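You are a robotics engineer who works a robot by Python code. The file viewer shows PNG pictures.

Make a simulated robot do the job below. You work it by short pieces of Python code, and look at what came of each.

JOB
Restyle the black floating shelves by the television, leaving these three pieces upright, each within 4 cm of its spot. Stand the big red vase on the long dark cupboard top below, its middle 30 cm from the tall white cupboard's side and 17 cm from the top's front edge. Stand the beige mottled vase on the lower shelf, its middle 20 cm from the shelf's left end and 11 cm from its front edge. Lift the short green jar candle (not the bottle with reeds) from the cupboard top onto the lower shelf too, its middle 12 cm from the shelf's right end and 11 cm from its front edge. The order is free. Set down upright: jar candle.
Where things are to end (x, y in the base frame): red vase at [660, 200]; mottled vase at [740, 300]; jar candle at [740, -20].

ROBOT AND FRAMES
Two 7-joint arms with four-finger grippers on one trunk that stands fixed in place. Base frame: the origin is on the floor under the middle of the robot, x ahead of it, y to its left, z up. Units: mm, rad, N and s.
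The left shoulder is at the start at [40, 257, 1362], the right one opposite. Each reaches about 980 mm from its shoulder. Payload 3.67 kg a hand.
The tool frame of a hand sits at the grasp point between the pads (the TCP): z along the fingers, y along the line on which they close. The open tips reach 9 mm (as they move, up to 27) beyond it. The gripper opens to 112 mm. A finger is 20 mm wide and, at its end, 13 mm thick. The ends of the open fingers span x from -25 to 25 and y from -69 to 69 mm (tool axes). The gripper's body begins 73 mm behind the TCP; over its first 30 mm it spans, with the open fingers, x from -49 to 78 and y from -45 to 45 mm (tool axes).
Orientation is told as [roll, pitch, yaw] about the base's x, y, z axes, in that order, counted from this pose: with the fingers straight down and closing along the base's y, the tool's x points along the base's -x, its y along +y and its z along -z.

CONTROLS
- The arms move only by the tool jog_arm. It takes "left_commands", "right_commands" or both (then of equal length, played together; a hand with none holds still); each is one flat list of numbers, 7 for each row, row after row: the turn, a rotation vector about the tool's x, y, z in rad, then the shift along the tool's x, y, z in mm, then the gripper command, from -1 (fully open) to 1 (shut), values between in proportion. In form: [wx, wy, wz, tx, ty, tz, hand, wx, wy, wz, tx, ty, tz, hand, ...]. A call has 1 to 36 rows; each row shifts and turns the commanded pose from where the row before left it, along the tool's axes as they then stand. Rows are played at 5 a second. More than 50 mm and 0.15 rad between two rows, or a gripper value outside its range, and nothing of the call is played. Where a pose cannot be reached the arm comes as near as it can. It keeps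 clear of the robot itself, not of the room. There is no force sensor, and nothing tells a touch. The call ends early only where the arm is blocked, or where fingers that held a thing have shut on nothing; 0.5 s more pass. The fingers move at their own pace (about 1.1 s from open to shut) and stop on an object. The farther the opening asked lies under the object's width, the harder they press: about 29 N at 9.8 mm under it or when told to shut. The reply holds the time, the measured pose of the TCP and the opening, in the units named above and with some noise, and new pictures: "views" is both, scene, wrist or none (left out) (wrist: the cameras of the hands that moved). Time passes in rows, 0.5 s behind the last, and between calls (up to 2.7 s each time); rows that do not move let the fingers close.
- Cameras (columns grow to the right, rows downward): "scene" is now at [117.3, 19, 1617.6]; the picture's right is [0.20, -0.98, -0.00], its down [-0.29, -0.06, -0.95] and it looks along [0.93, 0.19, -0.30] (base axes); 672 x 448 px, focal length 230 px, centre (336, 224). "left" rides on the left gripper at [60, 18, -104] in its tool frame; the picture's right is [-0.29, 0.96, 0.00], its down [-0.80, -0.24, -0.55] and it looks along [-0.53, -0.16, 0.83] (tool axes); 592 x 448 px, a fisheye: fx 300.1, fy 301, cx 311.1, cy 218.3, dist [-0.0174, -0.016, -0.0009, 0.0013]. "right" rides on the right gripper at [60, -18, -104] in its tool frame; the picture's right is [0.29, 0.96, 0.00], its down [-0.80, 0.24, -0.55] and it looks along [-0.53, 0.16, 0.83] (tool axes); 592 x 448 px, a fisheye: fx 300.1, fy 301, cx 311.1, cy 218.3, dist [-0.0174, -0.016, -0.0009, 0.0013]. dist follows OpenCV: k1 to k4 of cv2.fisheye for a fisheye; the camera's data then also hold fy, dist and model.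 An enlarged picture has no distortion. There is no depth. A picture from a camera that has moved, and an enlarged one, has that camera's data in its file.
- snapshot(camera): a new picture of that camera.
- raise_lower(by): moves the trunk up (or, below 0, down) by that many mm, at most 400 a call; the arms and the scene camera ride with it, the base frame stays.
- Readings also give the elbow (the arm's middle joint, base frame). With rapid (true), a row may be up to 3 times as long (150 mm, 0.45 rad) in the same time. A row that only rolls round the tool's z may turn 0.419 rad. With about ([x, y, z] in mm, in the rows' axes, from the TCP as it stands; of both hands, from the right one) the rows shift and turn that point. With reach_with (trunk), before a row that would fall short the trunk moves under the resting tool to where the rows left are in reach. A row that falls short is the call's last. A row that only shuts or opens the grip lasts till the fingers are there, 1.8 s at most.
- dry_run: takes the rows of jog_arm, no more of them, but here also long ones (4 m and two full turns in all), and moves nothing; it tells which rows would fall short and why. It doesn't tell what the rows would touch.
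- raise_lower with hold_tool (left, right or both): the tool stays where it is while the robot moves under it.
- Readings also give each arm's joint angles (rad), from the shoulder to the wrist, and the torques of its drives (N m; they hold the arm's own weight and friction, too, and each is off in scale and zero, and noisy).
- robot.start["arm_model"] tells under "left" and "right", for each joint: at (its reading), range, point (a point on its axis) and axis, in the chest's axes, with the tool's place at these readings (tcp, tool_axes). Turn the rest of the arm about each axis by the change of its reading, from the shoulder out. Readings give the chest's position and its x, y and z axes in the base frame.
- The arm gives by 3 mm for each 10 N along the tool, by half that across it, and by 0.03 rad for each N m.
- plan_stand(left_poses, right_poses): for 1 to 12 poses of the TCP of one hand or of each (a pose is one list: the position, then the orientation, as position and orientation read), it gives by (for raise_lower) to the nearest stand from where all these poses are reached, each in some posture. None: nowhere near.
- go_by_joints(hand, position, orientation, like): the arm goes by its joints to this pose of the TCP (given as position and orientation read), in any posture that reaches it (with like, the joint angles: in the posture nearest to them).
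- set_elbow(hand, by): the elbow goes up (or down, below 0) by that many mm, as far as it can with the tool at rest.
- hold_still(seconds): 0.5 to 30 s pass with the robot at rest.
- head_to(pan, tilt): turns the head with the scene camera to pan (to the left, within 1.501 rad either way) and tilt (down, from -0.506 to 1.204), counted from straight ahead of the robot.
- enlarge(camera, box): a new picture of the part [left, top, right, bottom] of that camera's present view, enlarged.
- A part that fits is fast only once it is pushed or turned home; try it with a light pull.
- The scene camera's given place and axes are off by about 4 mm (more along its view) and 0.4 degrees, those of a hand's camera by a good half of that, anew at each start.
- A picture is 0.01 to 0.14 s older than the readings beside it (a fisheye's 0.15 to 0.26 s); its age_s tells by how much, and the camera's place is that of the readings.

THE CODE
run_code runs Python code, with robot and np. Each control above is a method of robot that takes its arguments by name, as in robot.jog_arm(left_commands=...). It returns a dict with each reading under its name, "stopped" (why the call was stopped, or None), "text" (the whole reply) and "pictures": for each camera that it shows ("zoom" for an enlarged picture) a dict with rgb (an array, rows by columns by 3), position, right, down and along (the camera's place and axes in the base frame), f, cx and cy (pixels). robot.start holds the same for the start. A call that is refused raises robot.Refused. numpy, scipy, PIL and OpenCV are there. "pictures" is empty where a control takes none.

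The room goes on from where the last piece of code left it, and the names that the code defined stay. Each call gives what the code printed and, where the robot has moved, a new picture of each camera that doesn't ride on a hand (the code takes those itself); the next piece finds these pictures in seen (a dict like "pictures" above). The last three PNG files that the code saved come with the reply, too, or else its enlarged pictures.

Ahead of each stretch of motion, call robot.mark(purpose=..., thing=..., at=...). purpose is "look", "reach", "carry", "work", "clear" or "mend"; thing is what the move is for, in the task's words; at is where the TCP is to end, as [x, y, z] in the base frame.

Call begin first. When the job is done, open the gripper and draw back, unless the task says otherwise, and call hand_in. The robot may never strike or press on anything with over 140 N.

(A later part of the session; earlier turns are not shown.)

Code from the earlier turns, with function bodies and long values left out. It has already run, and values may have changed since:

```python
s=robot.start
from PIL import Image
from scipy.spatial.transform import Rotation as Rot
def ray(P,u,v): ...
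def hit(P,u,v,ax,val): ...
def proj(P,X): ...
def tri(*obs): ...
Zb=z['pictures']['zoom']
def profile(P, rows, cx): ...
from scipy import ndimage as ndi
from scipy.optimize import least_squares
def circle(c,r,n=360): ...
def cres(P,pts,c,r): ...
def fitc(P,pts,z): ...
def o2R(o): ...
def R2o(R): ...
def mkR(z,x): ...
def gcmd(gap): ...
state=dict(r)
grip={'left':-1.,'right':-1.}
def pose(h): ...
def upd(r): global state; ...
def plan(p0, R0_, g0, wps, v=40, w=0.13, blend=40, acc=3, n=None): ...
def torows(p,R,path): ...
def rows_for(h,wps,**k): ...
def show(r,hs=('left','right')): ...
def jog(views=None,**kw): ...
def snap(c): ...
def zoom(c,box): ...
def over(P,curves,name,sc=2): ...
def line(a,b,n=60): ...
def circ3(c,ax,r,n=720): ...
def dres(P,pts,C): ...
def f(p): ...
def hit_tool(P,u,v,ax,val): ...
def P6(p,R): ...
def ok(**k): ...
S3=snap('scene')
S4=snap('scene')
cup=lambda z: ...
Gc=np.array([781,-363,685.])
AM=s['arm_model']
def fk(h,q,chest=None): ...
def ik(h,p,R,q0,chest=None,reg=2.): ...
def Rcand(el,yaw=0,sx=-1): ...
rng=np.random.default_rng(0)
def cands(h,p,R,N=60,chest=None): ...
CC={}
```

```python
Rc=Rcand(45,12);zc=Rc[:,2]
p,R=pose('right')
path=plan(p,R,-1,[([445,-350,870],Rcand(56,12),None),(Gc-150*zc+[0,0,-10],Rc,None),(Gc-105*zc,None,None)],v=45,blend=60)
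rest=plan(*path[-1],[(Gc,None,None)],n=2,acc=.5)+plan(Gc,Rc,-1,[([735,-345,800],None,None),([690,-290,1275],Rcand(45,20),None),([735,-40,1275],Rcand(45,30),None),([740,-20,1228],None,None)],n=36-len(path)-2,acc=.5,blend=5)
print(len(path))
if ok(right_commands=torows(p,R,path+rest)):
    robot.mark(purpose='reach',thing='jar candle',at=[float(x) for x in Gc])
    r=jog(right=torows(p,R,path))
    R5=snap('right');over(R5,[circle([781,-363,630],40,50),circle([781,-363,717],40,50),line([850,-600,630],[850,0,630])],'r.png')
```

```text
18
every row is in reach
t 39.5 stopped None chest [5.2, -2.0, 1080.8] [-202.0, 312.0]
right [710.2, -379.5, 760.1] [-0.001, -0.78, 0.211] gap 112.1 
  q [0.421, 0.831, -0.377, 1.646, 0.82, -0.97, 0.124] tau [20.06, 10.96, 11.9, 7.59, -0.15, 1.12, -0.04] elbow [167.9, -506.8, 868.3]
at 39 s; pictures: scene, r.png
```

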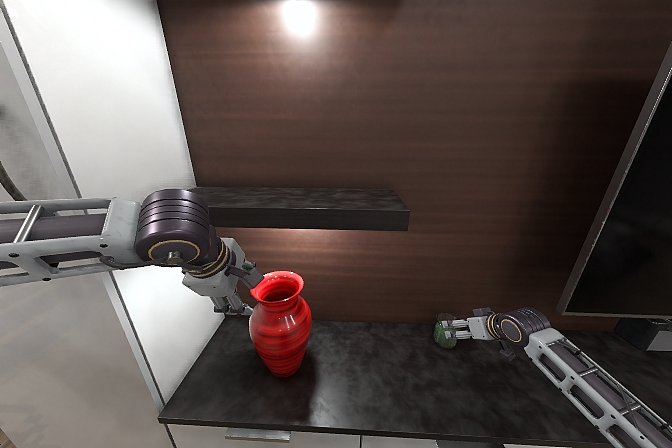

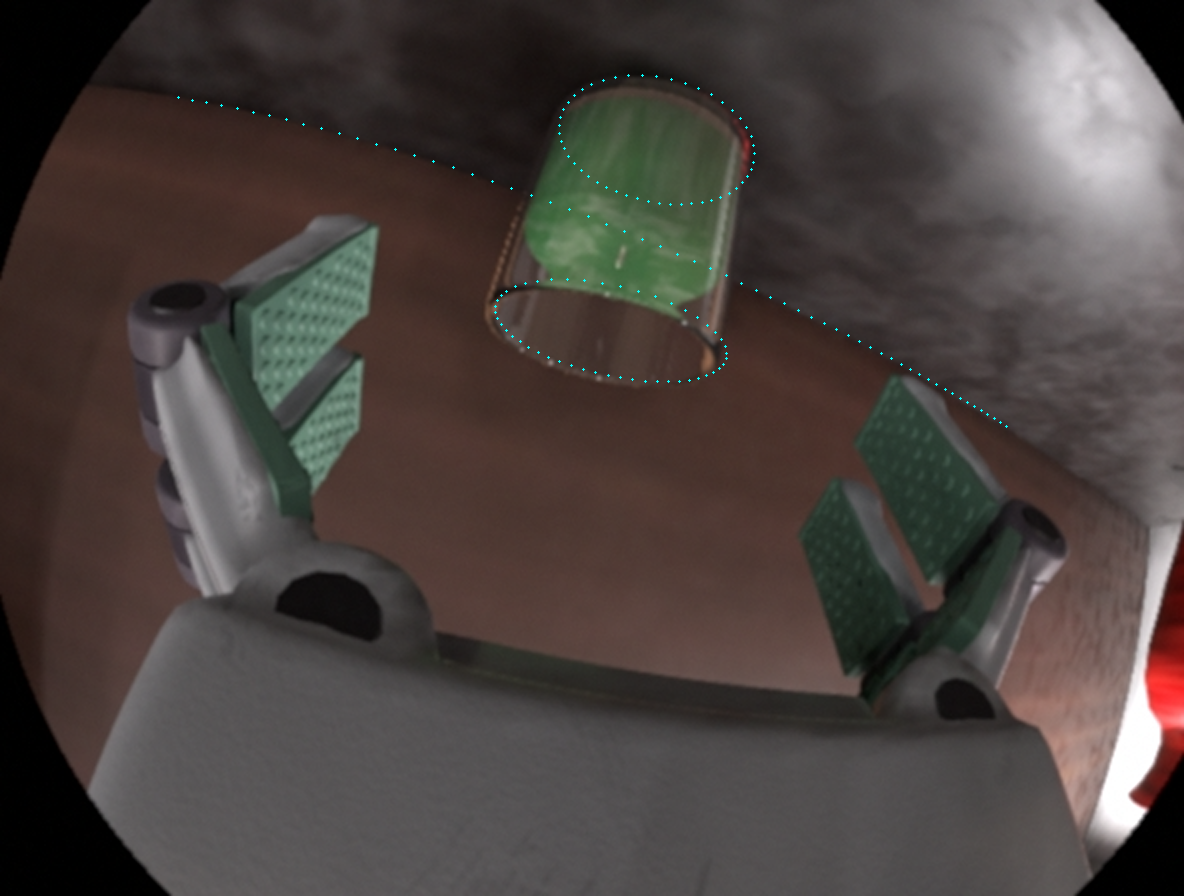

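```python
Gc=np.array([782,-365,684.])
rw=rows_for('right',[(Gc,Rc,None)],v=28,acc=2)+[0]*6+[-1]+[0]*6+[1.0]
r=jog(right=rw)
pc,_=pose('right');Rg0=snap('right');over(Rg0,[circle([782,-365,630],40,50),circle([782,-365,718],40,50)],'r.png')
```

```text
t 42.3 stopped None chest [5.1, -0.1, 1080.6] [-202.0, 312.0]
right [782.3, -366.2, 685.4] [0.0, -0.795, 0.214] gap 80.0 
  q [0.585, 0.62, -0.482, 1.255, 0.785, -0.813, -0.044] tau [22.12, 10.46, 9.92, 7.56, -0.5, 0.94, -0.03] elbow [227.3, -447.1, 849.4]
at 42 s; pictures: scene, r.png
```

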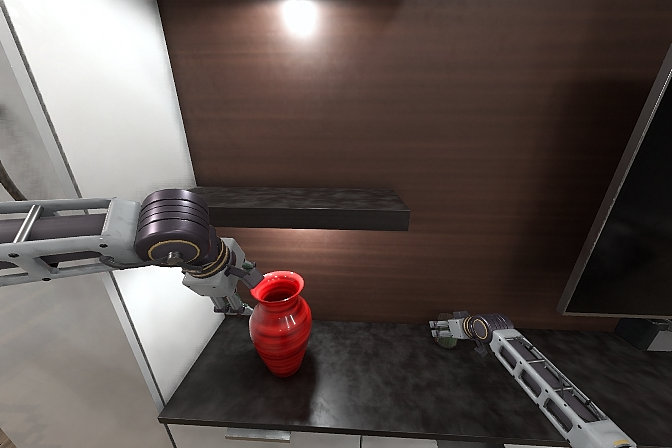

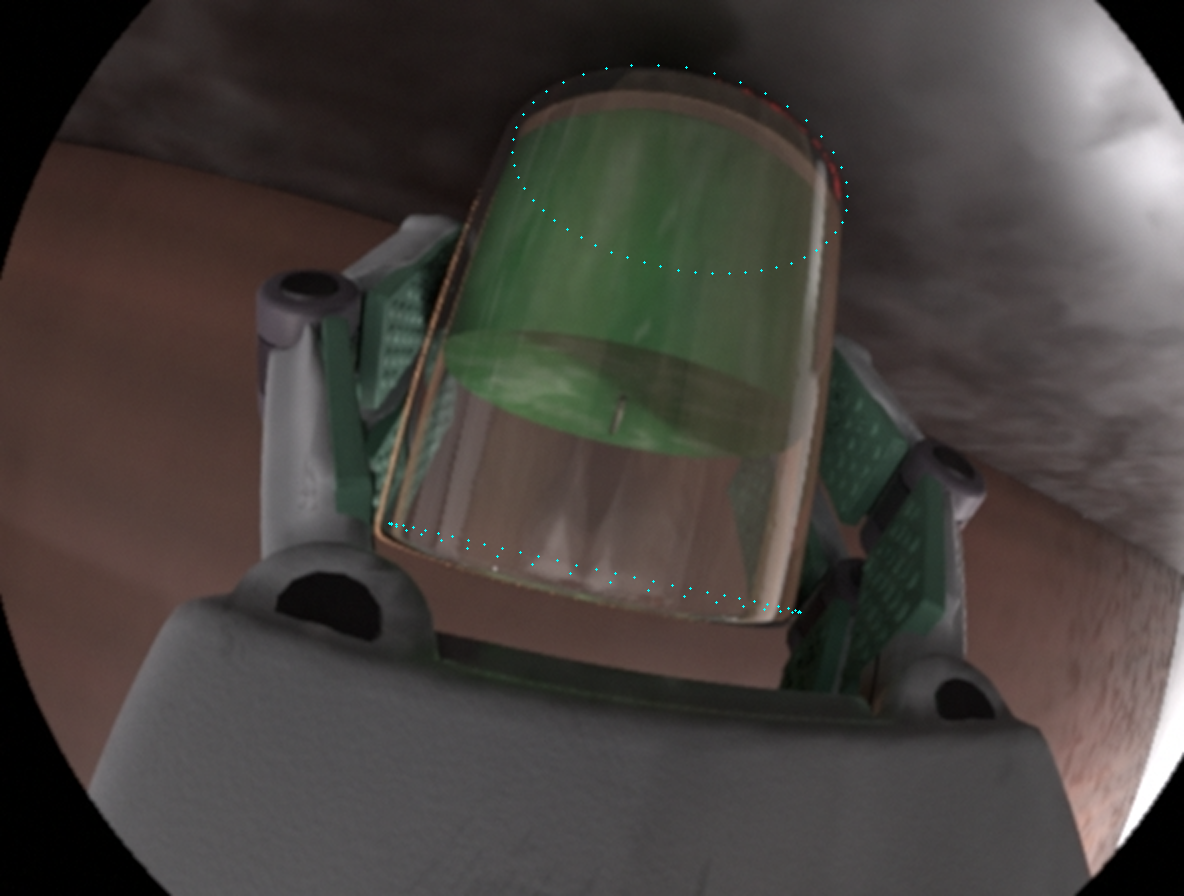

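```python
robot.mark(purpose='carry',thing='jar candle',at=[740,-20,1229])
p,Rcg=pose('right')
r=jog(right=rows_for('right',[(p+[-5,0,30],None,None)],v=10,acc=2))
Rg1=snap('right');over(Rg1,[],'r0.png',1)
def yawed(R,deg): return Rot.from_euler('z',deg,degrees=True).as_matrix()@R
def greenc(P):
    im=P['rgb'][20:260,240:395].astype(int);m=(im[...,1]>im[...,0]+8);return np.argwhere(m).mean(0)
print(greenc(Rg0),greenc(Rg1))
rw=rows_for('right',[([745,-345,820],None,None),([715,-270,1285],yawed(Rcg,10),None),([738,-50,1275],yawed(Rcg,18),None),([740,-20,1245],None,None)],v=42,acc=3,blend=60)
if abs(state['right_finger_gap']-80)<1 and np.linalg.norm(greenc(Rg0)-greenc(Rg1))<8 and ok(right_commands=rw):
    r=jog(right=rw)
    Rg2=snap('right');over(Rg2,[circle([740,-20,1174],40,50),line([850,-140,1174],[850,500,1174]),line([630,-140,1174],[850,-140,1174])],'r.png')
    Z=zoom('scene',[290,140,430,240]);over(Z,[circle([740,-20,1174],40,50)],'z.png',1)
```

```text
t 43.8 stopped None chest [4.3, -0.7, 1080.7] [-202.0, 312.0]
right [777.5, -362.0, 715.0] [0.002, -0.787, 0.21] gap 80.0 
  q [0.586, 0.646, -0.469, 1.332, 0.775, -0.88, 0.002] tau [26.06, 9.48, 11.61, 10.99, -0.11, 1.88, 0.03] elbow [223.9, -456.3, 852.7]
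[115.102  64.891] [111.551  69.481]
every row is in reach
t 49.8 stopped None chest [5.4, 1.4, 1080.1] [-202.0, 312.0]
right [735.8, -20.8, 1242.9] [-0.001, -0.802, 0.522] gap 80.0 
  q [1.576, 0.148, -0.635, 1.206, 0.885, -1.644, 0.215] tau [30.78, 0.58, 9.7, 5.78, -0.59, 2.02, -0.01] elbow [389.7, -287.7, 1107.9]
at 50 s; pictures: scene, r0.png, r.png, z.png
```

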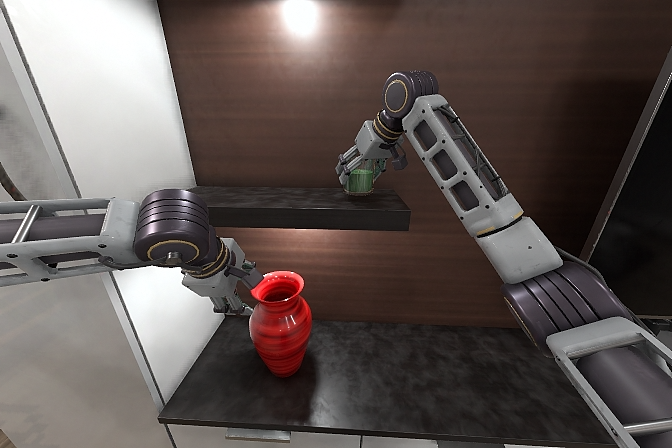

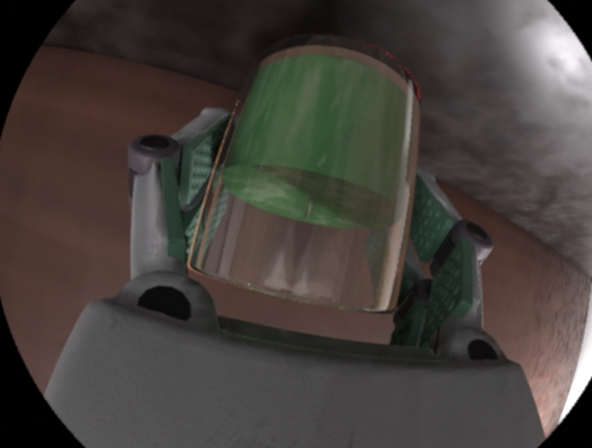

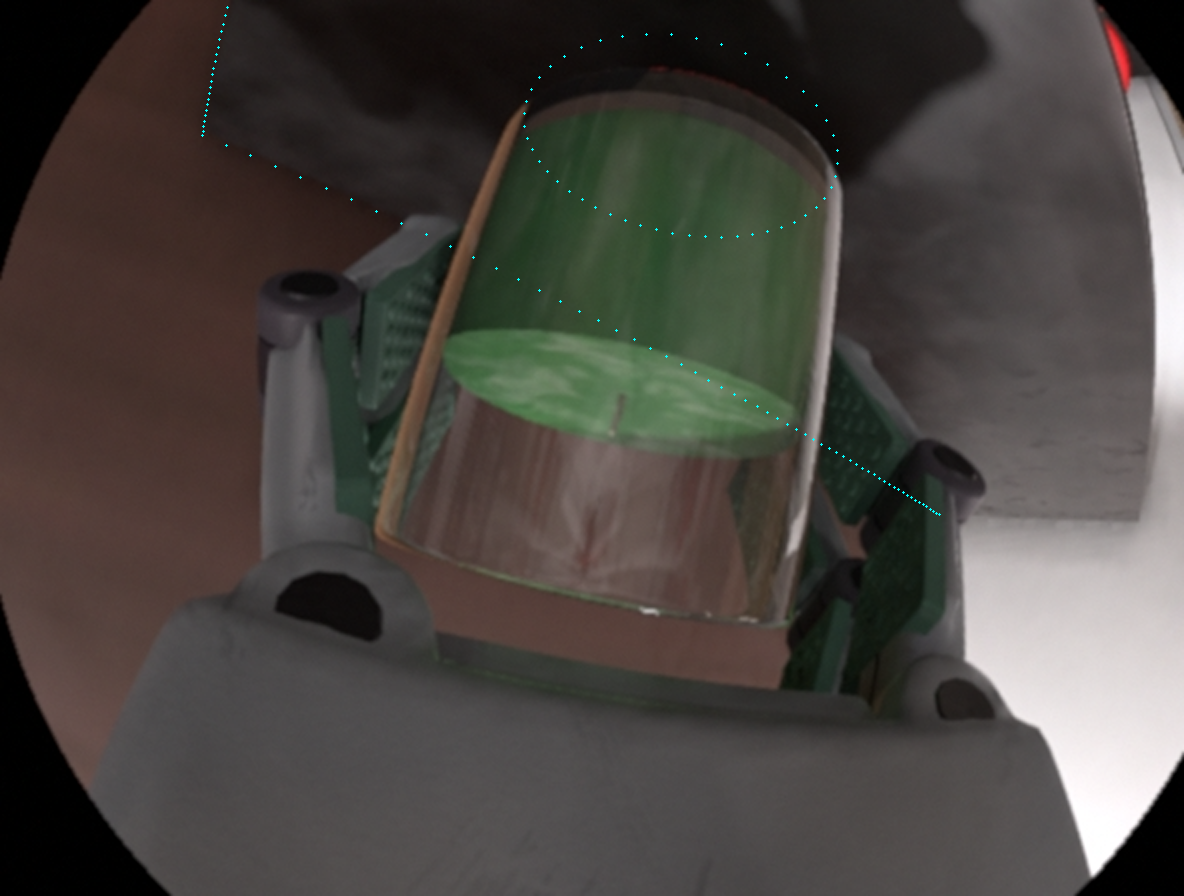

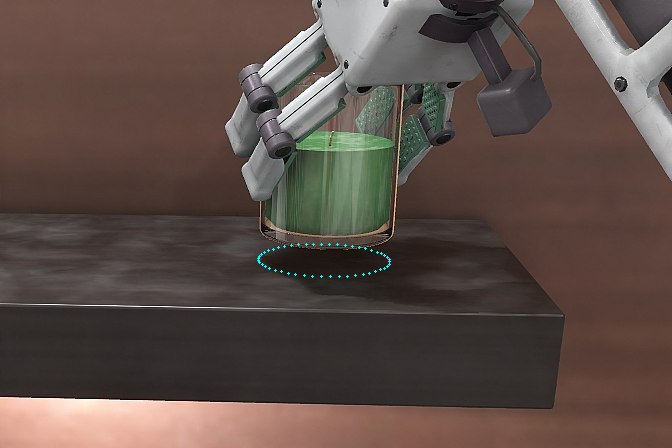

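```python
r=jog(right=rows_for('right',[([740,-20,1227],yawed(Rcg,18),None)],v=6,acc=2))
Z=zoom('scene',[290,140,430,240]);over(Z,[circle([740,-20,1174],40,50)],'z.png',1)
```

```text
t 51.1 stopped None chest [5.1, 1.5, 1080.1] [-202.0, 312.0]
right [740.3, -20.4, 1229.6] [0.003, -0.788, 0.526] gap 80.0 
  q [1.555, 0.15, -0.637, 1.206, 0.888, -1.637, 0.204] tau [30.17, -0.08, 8.9, 5.65, -0.54, 1.81, 0.02] elbow [389.8, -288.6, 1101.9]
at 51 s; pictures: scene, z.png
```

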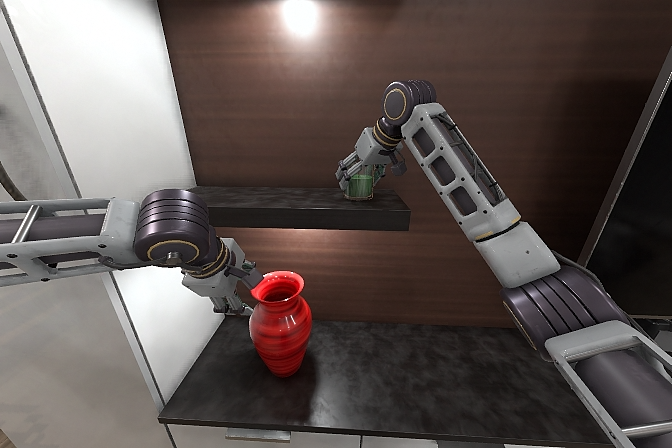

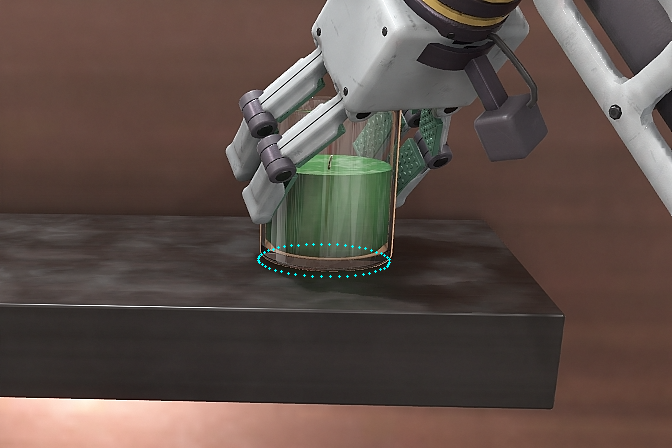

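```python
p,R=pose('right')
robot.mark(purpose='clear',thing='jar candle',at=[500,-260,1290])
p1=p+[0,0,-2]
path=[(p1,R,1.0),(p1,R,-1.0)]+plan(p1,R,-1,[(p1-95*R[:,2],None,None),([500,-260,1290],Rcand(10,35),None)],v=42,acc=3,blend=30)
rw=torows(p,R,path);rw[7:13]=[0]*6
if ok(right_commands=rw):
    r=jog(right=rw)
    Z=zoom('scene',[290,140,430,240]);over(Z,[circle([740,-20,1174],40,50)],'z.png',1)
def Rv(yaw,el=0): return Rcand(el,yaw,1)
for yaw in (0,-20):
    print(robot.plan_stand(left_poses=[P6([740,112,1790],Rv(yaw,3)),P6([740,300,1240],Rv(yaw,3))])['text'])
```

```text
every row is in reach
t 55.5 stopped None chest [3.8, 0.5, 1081.1] [-202.0, 312.0]
right [501.7, -261.7, 1287.7] [-0.021, -1.394, 0.639] gap 111.9 
  q [0.922, 0.621, 0.175, 2.218, 1.232, -1.587, 0.178] tau [17.15, 5.51, 3.76, -0.2, -0.45, 1.71, -0.01] elbow [284.9, -467.9, 937.6]
by: 300.0
by: 300.0
at 56 s; pictures: scene, z.png
```

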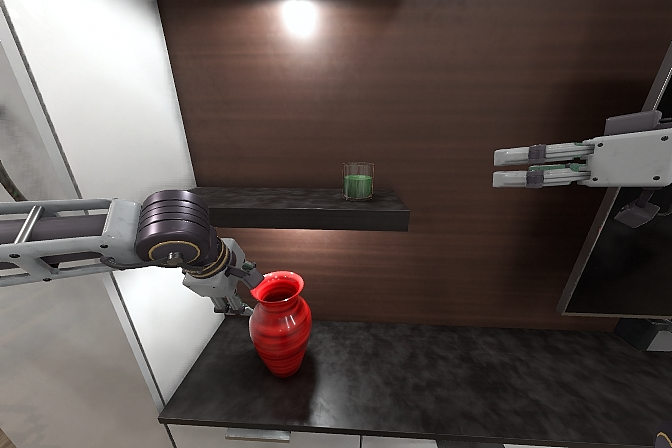

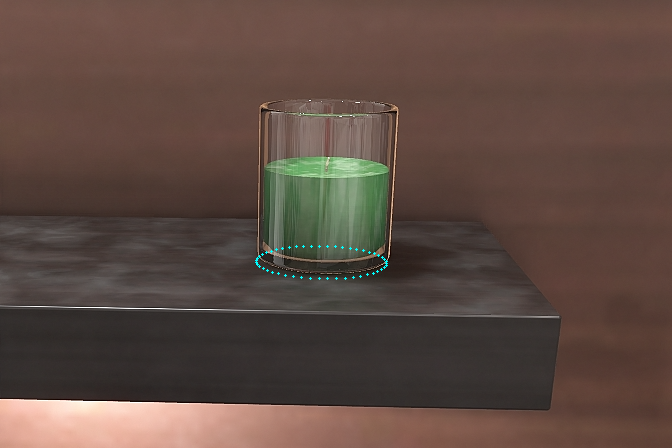

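```python
robot.mark(purpose='reach',thing='beige mottled vase',at=[735,112,1790])
r=upd(robot.raise_lower(by=305));show(r)
R6=snap('right');over(R6,[circle([740,112.6,1960],48,50),line([630,-140,1722],[630,500,1722])],'r.png')
c=proj(R6,[735,112,1860])[0]
ZR6=zoom('right',[c[0]-75,c[1]-75,c[0]+75,c[1]+75]);over(ZR6,[line([740,112.6,1722],[740,112.6,1980],20)],'z.png')
```

```text
t 59.7 stopped None chest [5.4, -1.2, 1384.0] [-507.0, 7.0]
left [500.9, 215.4, 1340.3] [-0.586, 0.002, 1.571] gap 59.8 
  q [-0.576, 2.061, 0.955, 2.313, -1.604, 1.257, -0.391] tau [16.46, 7.39, 11.04, -6.01, -0.81, -0.23, -0.07] elbow [157.0, 551.5, 1530.8]
right [503.0, -264.0, 1591.2] [-0.017, -1.394, 0.636] gap 111.9 
  q [0.923, 0.621, 0.176, 2.218, 1.234, -1.588, 0.178] tau [17.19, 6.6, 3.91, -0.37, -0.28, 1.53, 0.05] elbow [283.8, -468.3, 1238.1]
at 60 s; pictures: scene, r.png, z.png
```

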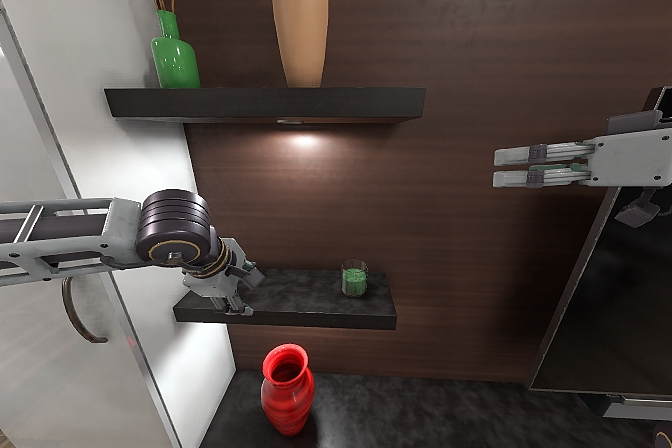

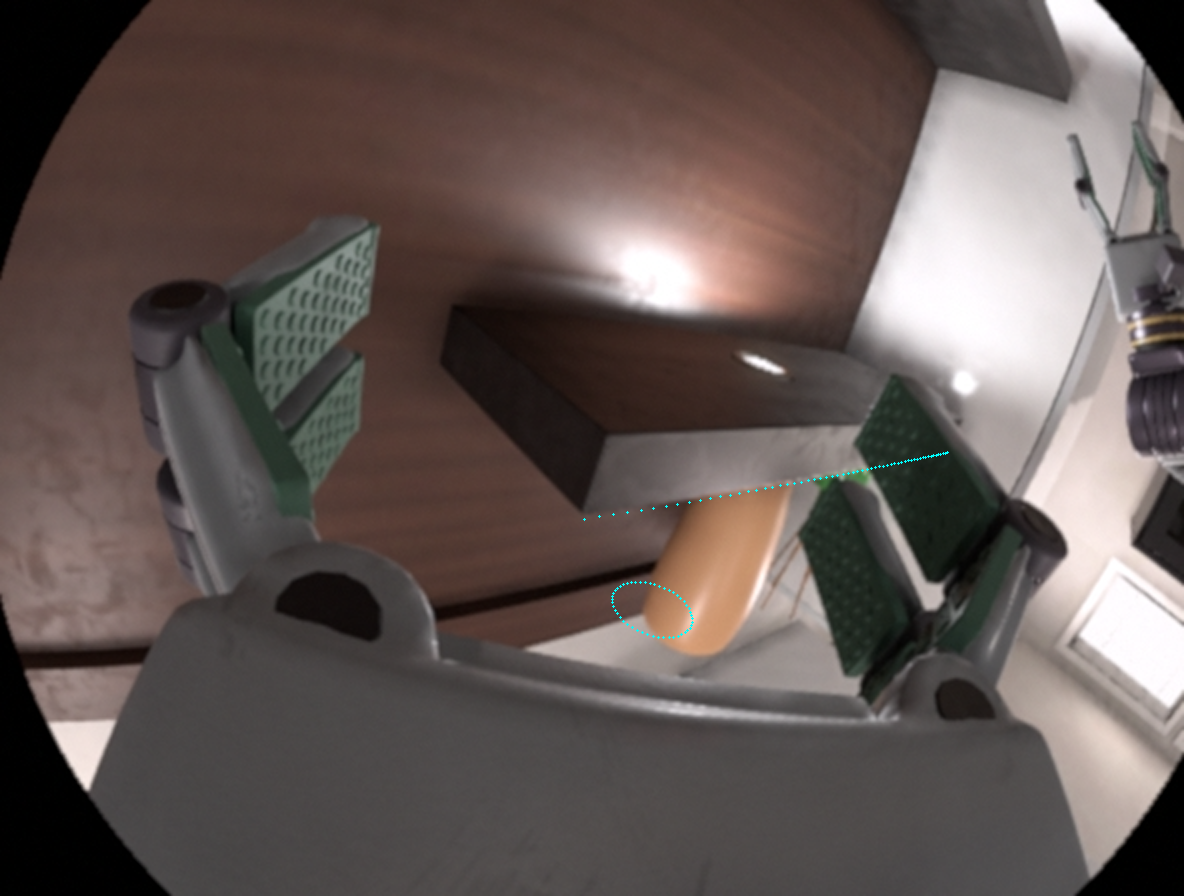

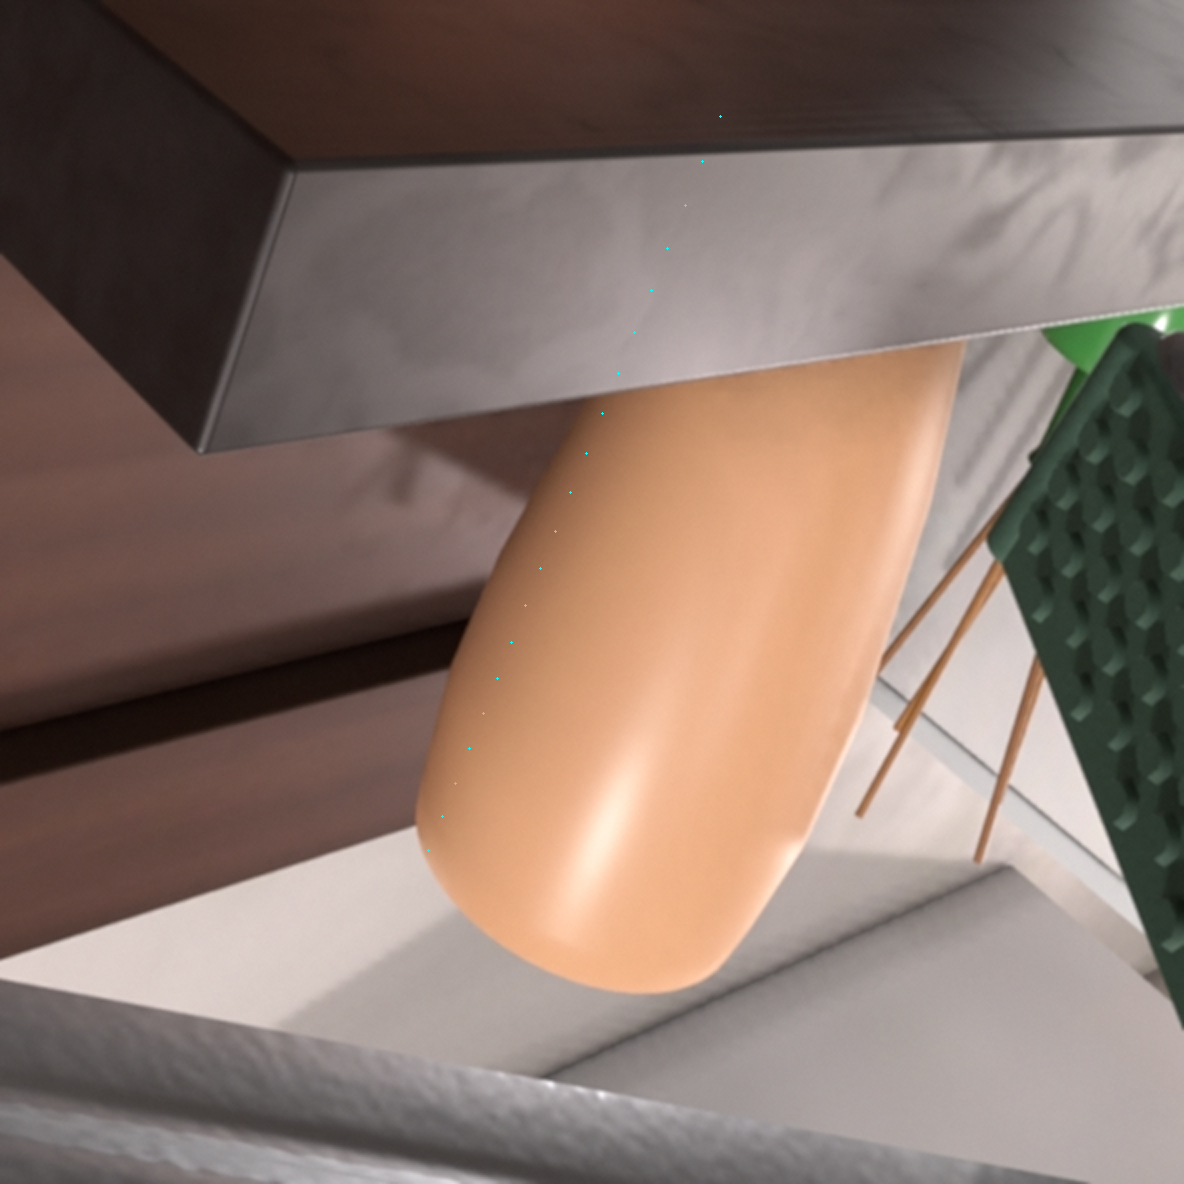

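```python
def bearing(P,Ls,Rs):
    az=lambda u,v:np.arctan2(*ray(P,u,v)[1][[1,0]])
    a=[az(*x) for x in Ls]+[az(*x) for x in Rs];return np.array(P['position'][:2]),(max(a)+min(a))/2,(max(a)-min(a))/2
b1=bearing(ZR6,np.array([(502,553),(450,670),(416,810)])/2,np.array([(905,590),(865,712),(805,840)])/2)
b2=bearing(Zb,[(309,260)],[(414.5,260)])
def cross(*bs):
    A=np.array([[-np.sin(b[1]),np.cos(b[1])] for b in bs]);c=np.array([A[i]@b[0] for i,b in enumerate(bs)]);X=np.linalg.lstsq(A,c,rcond=None)[0]
    return X,[2*np.linalg.norm(X-b[0])*np.sin(b[2]) for b in bs]
Xv,d=cross(b1,b2);print(Xv,d)
Zb6=zoom('scene',[235,0,375,95])
im=Zb6['rgb'].astype(float);g=ndi.gaussian_filter(im[...,0]+im[...,1],1);rows=[]
for v in range(10,415,20):
    dd=np.diff(g[v]);rows.append((v,np.argmax(dd[150:300])+150.5,np.argmin(dd[370:500])+370.5))
profile(Zb6,rows,Xv[0]);profile(Zb,[(212,314,409),(236,311,413),(260,309,414.5),(290,309,414)],Xv[0])
print(hit(ZR6,100.5,226,0,630),hit(ZR6,480,171,0,630))
```

```text
[684.325 103.098] [np.float64(105.95771683805404), np.float64(107.63571483004839)]
10 y 102.4 z 1876.9 dia 106.7
30 y 102.4 z 1870.5 dia 106.4
50 y 102.3 z 1864.0 dia 106.1
70 y 102.5 z 1857.5 dia 105.5
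90 y 102.2 z 1850.9 dia 104.8
110 y 102.4 z 1844.3 dia 103.3
130 y 102.1 z 1837.6 dia 101.7
150 y 102.3 z 1830.8 dia 100.2
170 y 102.3 z 1824.0 dia 98.2
190 y 102.4 z 1817.1 dia 96.6
210 y 102.4 z 1810.1 dia 94.6
230 y 102.6 z 1803.0 dia 92.9
250 y 102.3 z 1795.8 dia 91.3
270 y 102.5 z 1788.6 dia 89.6
290 y 102.5 z 1781.3 dia 86.6
310 y 102.6 z 1773.8 dia 84.1
330 y 102.6 z 1766.4 dia 81.0
350 y 102.6 z 1758.8 dia 77.9
370 y 102.5 z 1751.1 dia 74.8
390 y 102.7 z 1743.3 dia 71.2
410 y 98.6 z 1735.5 dia 59.9
212 y 103.4 z 1937.2 dia 99.0
236 y 102.9 z 1910.2 dia 105.2
260 y 103.1 z 1884.0 dia 107.6
290 y 103.3 z 1852.2 dia 105.8
[ 630.    -140.85  1719.128] [ 630.      72.701 1721.516]
at 60 s; pictures: 142_zoom.png
```

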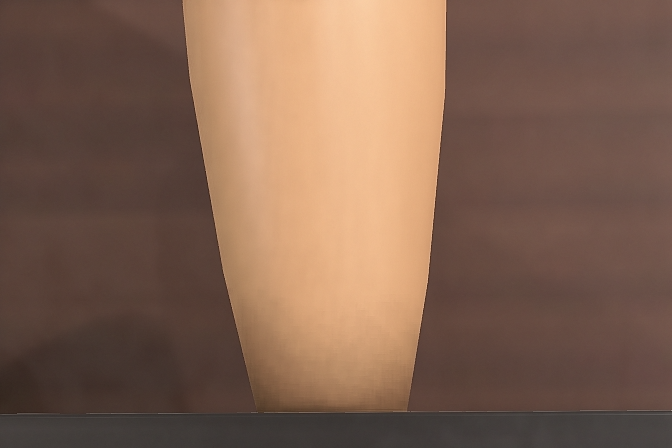

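```python
V=np.array([684.3,102.6,1840.])
p,R=pose('left')
for el in (0,-8):
  for yaw in (-10,-25):
    Rg_=Rv(yaw,el);zv=Rg_[:,2];G=V+8*zv
    path=plan(p,R,grip['left'],[(G-170*zv-[0,0,15],Rg_,-1),(G-85*zv,None,None)],v=45,w=.14,blend=50)
    rest=plan(*path[-1],[(G,None,None)],n=2,acc=.5)+plan(G,Rg_,-1,[(G+[0,0,25],None,None),([545,150,1865],None,None),([545,270,1380],Rv(yaw+10,el),None),([748,300,1310],None,None),([748,300,1292],None,None)],n=36-len(path)-2,acc=.5,blend=5)
    print(el,yaw,len(path),robot.dry_run(left_commands=torows(p,R,path+rest))['text'][:220])
```

```text
0 -10 18 left hand would fall short: row 20, 21, 31, 32, 33, 34, 35, 36 (row 20: joint 2 at its end (1 is at the shoulder); short by 34.0 mm and 0.0 rad; another posture of the arm reaches the last pose; with reach_with the robot
0 -25 17 every row is in reach
-8 -10 18 left hand would fall short: row 20, 30, 31, 32, 33, 34, 35, 36 (row 20: joint 2 at its end (1 is at the shoulder); short by 9.0 mm and 0.0 rad; another posture of the arm reaches the last pose; with reach_with the robot 
-8 -25 18 left hand would fall short: row 30, 31, 32, 33, 34, 35, 36 (row 30: joint 1, 5 at its end (1 is at the shoulder); short by 21.0 mm and 0.017 rad; another posture of the arm reaches the last pose; with reach_with the robo
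at 60 s; pictures: scene
```

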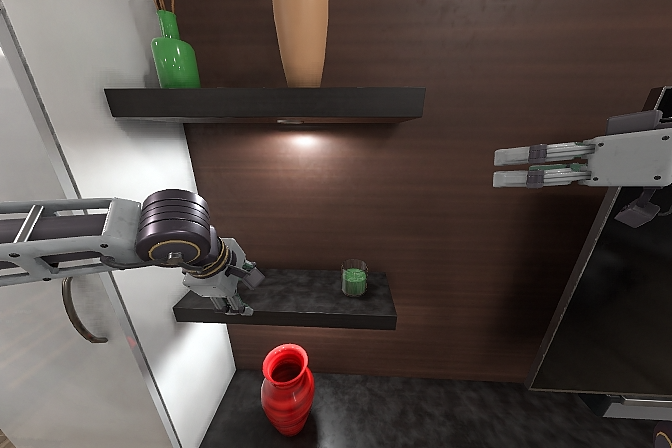

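```python
for yaw in (-20,-25,-30):
  for via in (None,[530,200,1430]):
    for y2 in (-15,-5):
      Rg_=Rv(yaw,0);zv=Rg_[:,2];G=V+8*zv
      w0=[] if via is None else [(via,mkR([.9,-.35,-.1],[-.3,-.7,.7]),gcmd(85))]
      path=plan(p,R,grip['left'],w0+[(G-170*zv-[0,0,15],Rg_,-1),(G-85*zv,None,None)],v=45,w=.14,blend=50)
      rest=plan(*path[-1],[(G,None,None)],n=2,acc=.5)+plan(G,Rg_,-1,[(G+[0,0,25],None,None),([545,150,1865],None,None),([545,270,1380],Rv(y2,0),None),([748,300,1310],None,None),([748,300,1292],None,None)],n=36-len(path)-2,acc=.5,blend=5)
      print(yaw,via,y2,len(path),robot.dry_run(left_commands=torows(p,R,path+rest))['text'][:130])
```

```text
-20 None -15 17 left hand would fall short: row 19 (row 19: joint 2 at its end (1 is at the shoulder); short by 4.0 mm and 0.0 rad; another postur
-20 None -5 17 left hand would fall short: row 19, 31, 32, 33, 34, 35, 36 (row 19: joint 2 at its end (1 is at the shoulder); short by 4.0 mm and
-20 [530, 200, 1430] -15 22 left hand would fall short: row 9, 24 (row 9: joint 4 at its end (1 is at the shoulder); short by 6.0 mm and 0.07 rad; another pos
-20 [530, 200, 1430] -5 22 left hand would fall short: row 9, 24, 32, 33, 34, 35, 36 (row 9: joint 4 at its end (1 is at the shoulder); short by 6.0 mm and 0
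-25 None -15 17 every row is in reach
-25 None -5 17 left hand would fall short: row 31, 32, 33, 34, 35, 36 (row 31: joint 4 at its end (1 is at the shoulder); short by 54.0 mm and 0.
-25 [530, 200, 1430] -15 22 left hand would fall short: row 9 (row 9: joint 4 at its end (1 is at the shoulder); short by 6.0 mm and 0.07 rad; another posture
-25 [530, 200, 1430] -5 22 left hand would fall short: row 9, 32, 33, 34, 35, 36 (row 9: joint 4 at its end (1 is at the shoulder); short by 6.0 mm and 0.07 
-30 None -15 17 every row is in reach
-30 None -5 17 left hand would fall short: row 31, 32, 33, 34, 35, 36 (row 31: joint 4 at its end (1 is at the shoulder); short by 46.0 mm and 0.
-30 [530, 200, 1430] -15 22 left hand would fall short: row 9 (row 9: joint 4 at its end (1 is at the shoulder); short by 6.0 mm and 0.07 rad; another posture
-30 [530, 200, 1430] -5 22 left hand would fall short: row 9, 32, 33, 34, 35, 36 (row 9: joint 4 at its end (1 is at the shoulder); short by 6.0 mm and 0.07
at 60 s; pictures: scene
```

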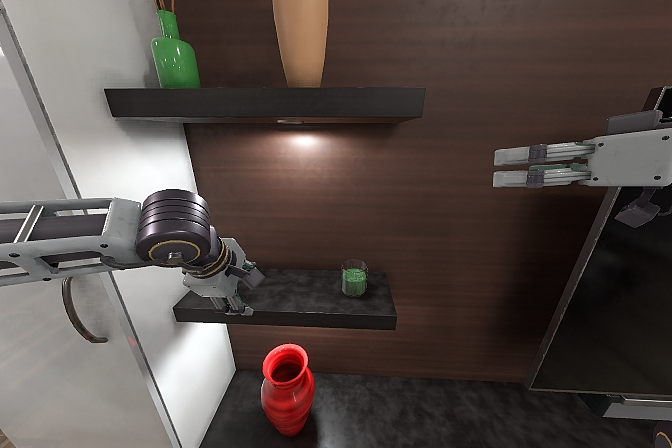

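```python
Rg_=Rv(-30,0);zv=Rg_[:,2];G=V+8*zv
robot.mark(purpose='reach',thing='beige mottled vase',at=[float(x) for x in G])
rw=rows_for('left',[(G-170*zv-[0,0,15],Rg_,-1),(G-75*zv,None,None)],v=45,w=.14,blend=50)
r=jog(left=rw)
L7=snap('left')
prof=[(1722,31),(1751,37.4),(1788,44.8),(1824,49.1),(1851,52.4),(1884,53.6),(1910,52.6)]
over(L7,[circle([V[0],V[1],z],rr,60) for z,rr in prof]+[line([630,-140,1722],[630,500,1722]),line([850,-140,1722],[850,500,1722])],'l.png')
ZR7=zoom('right',[300,190,450,340]);over(ZR7,[],'z.png',1)
```

```text
t 63.5 stopped None chest [4.4, -0.4, 1385.4] [-507.0, 7.0]
left [625.0, 137.0, 1842.1] [-1.397, 1.566, 1.219] gap 110.5 
  q [-0.487, 2.388, 1.267, 1.475, -1.34, 0.583, 0.45] tau [18.82, 5.05, 9.73, -6.57, -0.39, -1.37, -0.03] elbow [178.1, 477.3, 1626.2]
at 63 s; pictures: scene, l.png, z.png
```

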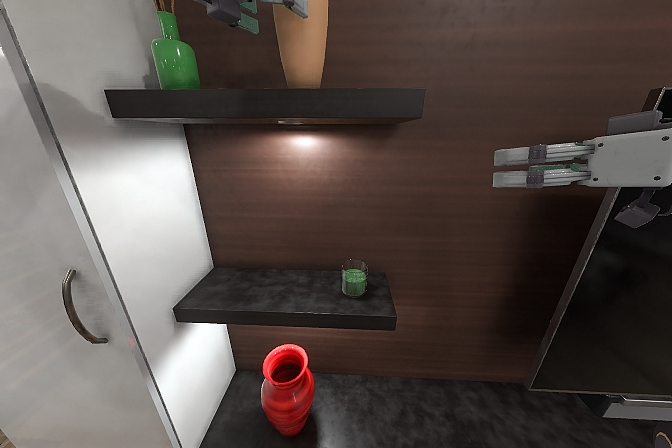

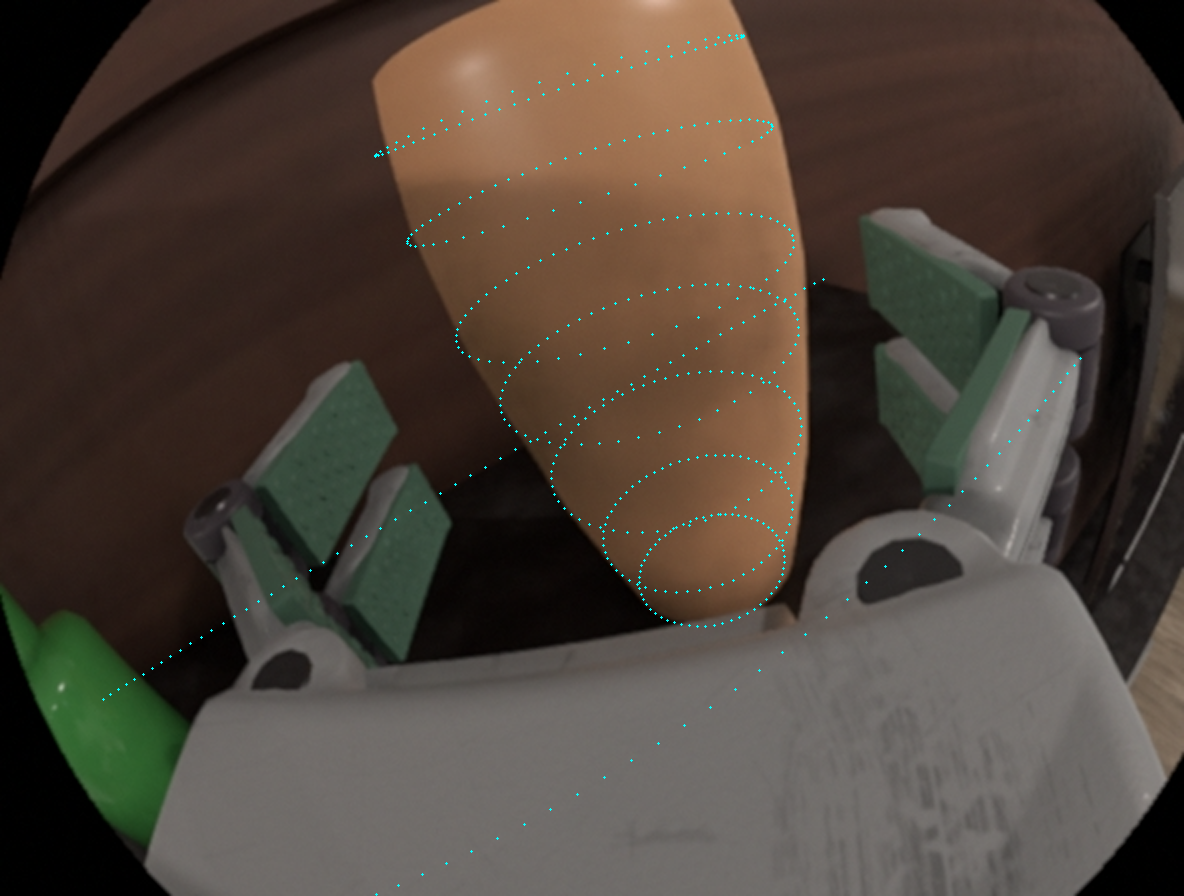

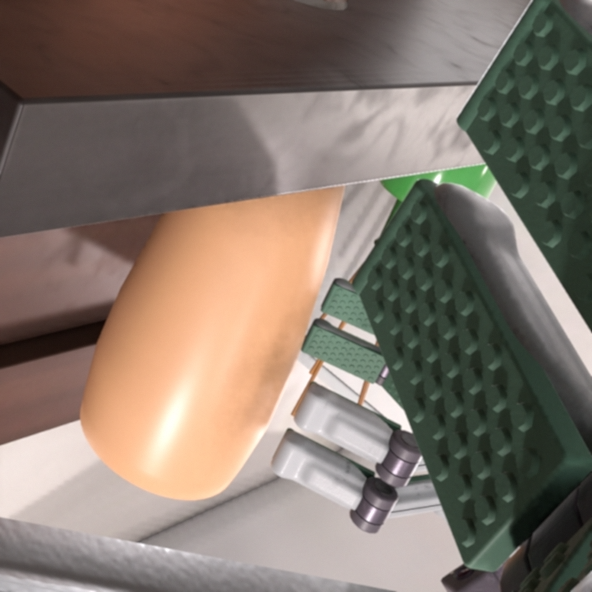

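```python
p,R=pose('left');print(R)
print('cam in tool',R.T@(L7['position']-p),R.T@L7['along'],R.T@L7['right'])
for n,u,v,x in [('L tip25',359,362,25),('L tip5',398,430,5),('L tip-5',415,465,-5),('L tip-25',452,523,-25),('L root25',256,490,25),('R tip25',860,217,25),('R tip5',868,302,5),('R tip-5',875,347,-5),('R tip-25',880,420,-25),('R root25',983,293,25)]:
    print(n,hit_tool(L7,u/2,v/2,0,x))
im=L7['rgb'].astype(float);g=ndi.gaussian_filter(im[...,0]+im[...,1]-im[...,2],.7);rows=[]
for v in range(50,280,12):
    dd=np.diff(g[v]);ul=int(np.interp(v,[40,120,200,280],[187,205,250,305]));ur=int(np.interp(v,[40,120,200,280],[384,401,404,397]))
    rows.append((v,np.argmax(dd[ul-10:ul+10])+ul-9.5,np.argmin(dd[ur-10:ur+10])+ur-9.5))
b3=bearing(L7,[(a,v) for v,a,b in rows],[(b,v) for v,a,b in rows])
print(cross(b1,b3),cross(b1,b2,b3))
X,d=cross(b1,b3);print('in tool',R.T@(np.r_[X,p[2]]-p))
for v,a,b in rows:
    o=[]
    for u in (a,b):
        c,dv=ray(L7,u,v);t=(X-c[:2])@dv[:2]/(dv[:2]@dv[:2]);q=c+t*dv;o+=[q[2],np.linalg.norm(q[:2]-X)]
    print(np.round(o,1))
```

```text
[[-0.002 -0.502  0.865]
 [-0.005 -0.865 -0.502]
 [ 1.    -0.005 -0.001]]
cam in tool [  62.096   17.221 -103.993] [-0.531 -0.161  0.832] [-0.287  0.958  0.002]
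L tip25 [ 25.    -57.752  12.474]
L tip5 [  5.    -57.355  12.895]
L tip-5 [ -5.    -57.197  11.527]
L tip-25 [-25.    -56.35   11.351]
L root25 [ 25.    -61.075 -33.995]
R tip25 [25.    57.443 14.059]
R tip5 [ 5.    56.875 14.795]
R tip-5 [-5.    56.519 11.98 ]
R tip-25 [-25.     56.365  11.679]
R root25 [ 25.     60.034 -31.971]
(array([682.978, 100.811]), [np.float64(105.41429816593748), np.float64(106.56420434218069)]) (array([682.855, 101.784]), [np.float64(105.57324629495527), np.float64(107.3313438249653), np.float64(106.24272095862572)])
in tool [ 0.067  2.215 68.309]
[1924.4   49.2 1890.9   52.8]
[1917.6   50.5 1884.    53.3]
[1910.4   50.9 1877.2   52.8]
[1903.6   51.7 1870.3   52.9]
[1896.6   52.2 1863.3   52.6]
[1889.8   53.1 1856.2   52.3]
[1882.5   53.2 1849.    52.1]
[1875.2   53.3 1841.6   51.9]
[1867.5   52.9 1833.9   50.7]
[1860.    53.1 1826.    49.4]
[1852.    52.8 1817.8   48.8]
[1843.8   52.5 1809.3   47.6]
[1834.6   51.2 1800.3   46.4]
[1825.    49.9 1790.8   45.2]
[1815.3   49.1 1780.9   44.1]
[1804.7   47.8 1770.3   42.2]
[1793.4   46.4 1759.    40.2]
[1781.9   45.6 1746.8   37.4]
[1767.9   42.8 1733.8   35.3]
[1752.8   39.8 1719.7   32.3]
at 63 s; pictures: none, as the robot has not moved
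```

```python
rw=rows_for('left',[(p+R@[-3,2.3,35],None,None),(p+R@[-3,2.3,77],None,None)],v=16,acc=2,blend=10)
r=jog(left=rw)
V2=np.array([683,100.8]);prof=[(1722,32),(1751,38),(1788,45),(1824,49.5),(1851,52.4),(1884,53.2),(1910,51.5)]
L8=snap('left');over(L8,[circle([V2[0],V2[1],z],rr,60) for z,rr in prof],'l.png')
p,R=pose('left');print(R.T@(np.r_[V2,p[2]]-p))
```

```text
t 65.8 stopped None chest [6.4, -1.1, 1385.2] [-507.0, 7.0]
left [692.3, 96.2, 1838.5] [-1.428, 1.567, 1.191] gap 110.5 
  q [-0.642, 2.552, 1.346, 1.269, -1.372, 0.555, 0.407] tau [22.8, 2.61, 10.13, -6.09, -0.33, -1.49, -0.07] elbow [230.4, 425.9, 1629.5]
[ -0.003   0.656 -10.355]
at 66 s; pictures: scene, l.png
```

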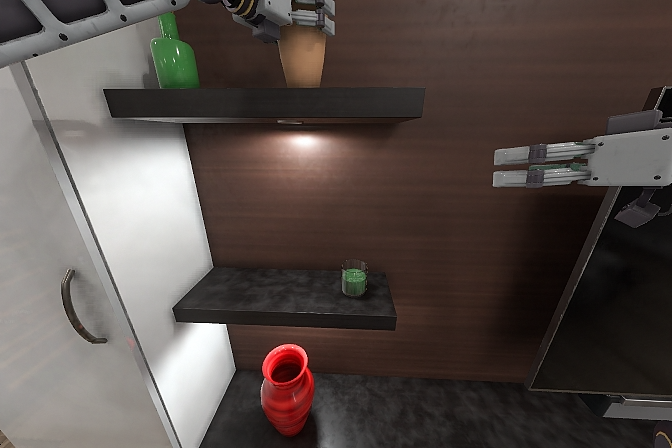

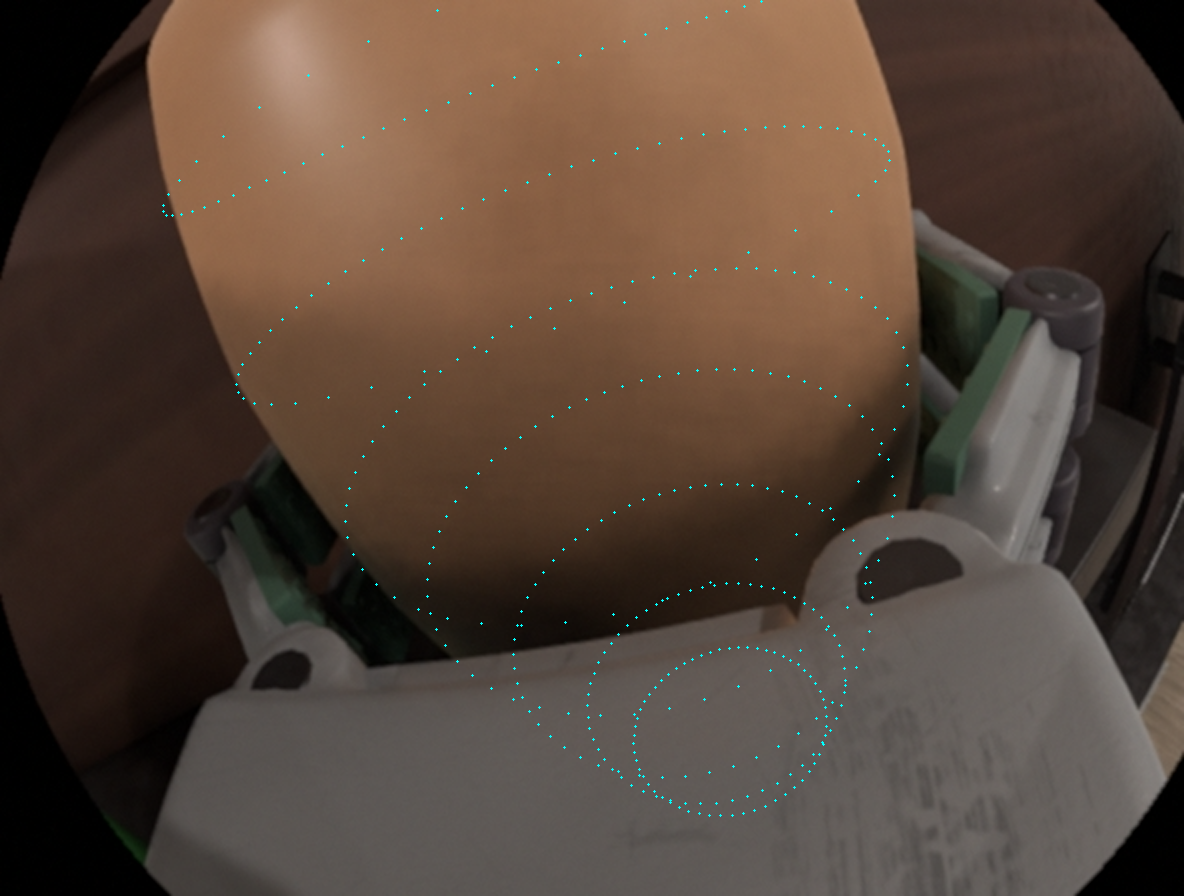

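```python
r=jog(left=[0]*6+[1.0]+[0]*6+[1.0])
pv,Rvg=pose('left');Lv0=snap('left')
robot.mark(purpose='carry',thing='beige mottled vase',at=[749,297,1291])
r=jog(left=rows_for('left',[(pv+[-2,2,24],None,None)],v=9,acc=2))
Lv1=snap('left')
Image.fromarray(np.hstack([Lv0['rgb'],Lv1['rgb']])).save('cmp.png')
Z=zoom('scene',[225,0,385,105]);over(Z,[],'z.png',1)
for y2 in (-30,-22,-15):
    Rp=yawed(Rvg,y2+30);T=np.array([740,300,1291.])+10*Rp[:,2]
    rw=rows_for('left',[([535,170,1868],None,None),([540,230,1500],None,None),([640,280,1345],Rp,None),(T+[0,0,18],None,None)],v=36,acc=3,blend=50)
    print(y2,len(rw)//7);ok(left_commands=rw)
```

```text
t 66.8 stopped None chest [6.0, -1.3, 1385.2] [-507.0, 7.0]
left [690.7, 96.5, 1838.8] [-2.172, 1.565, 0.443] gap 103.4 
  q [-0.641, 2.548, 1.344, 1.272, -1.374, 0.552, 0.408] tau [21.63, 3.16, 9.25, -6.48, -0.24, -1.21, 0.08] elbow [231.2, 426.5, 1629.0]
t 68.0 stopped None chest [6.9, -0.9, 1385.2] [-507.0, 7.0]
left [690.7, 98.3, 1848.7] [3.023, 1.566, -0.643] gap 103.4 
  q [-0.761, 2.548, 1.559, 1.243, -1.51, 0.66, 0.407] tau [26.75, 2.53, 12.27, -6.06, -0.64, -2.32, -0.08] elbow [253.2, 426.3, 1609.3]
-30 27
left hand would fall short: row 21, 22, 23, 24, 25, 27 (row 21: joint 1, 5 at its end (1 is at the shoulder); short by 24.0 mm and 0.017 rad; another posture of the arm reaches the last pose; with reach_with the robot looks for a place from which the rows are in reach)
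-22 27
left hand would fall short: row 20, 21, 22, 23, 24, 25, 27 (row 20: joint 1, 5 at its end (1 is at the shoulder); short by 8.0 mm and 0.017 rad; another posture of the arm reaches the last pose; with reach_with the robot looks for a place from which the rows are in reach)
-15 27
left hand would fall short: row 20, 21, 22, 23, 24, 25, 27 (row 20: joint 1, 5 at its end (1 is at the shoulder); short by 14.0 mm and 0.017 rad; another posture of the arm reaches the last pose; with reach_with the robot looks for a place from which the rows are in reach)
at 68 s; pictures: scene, cmp.png, z.png
```

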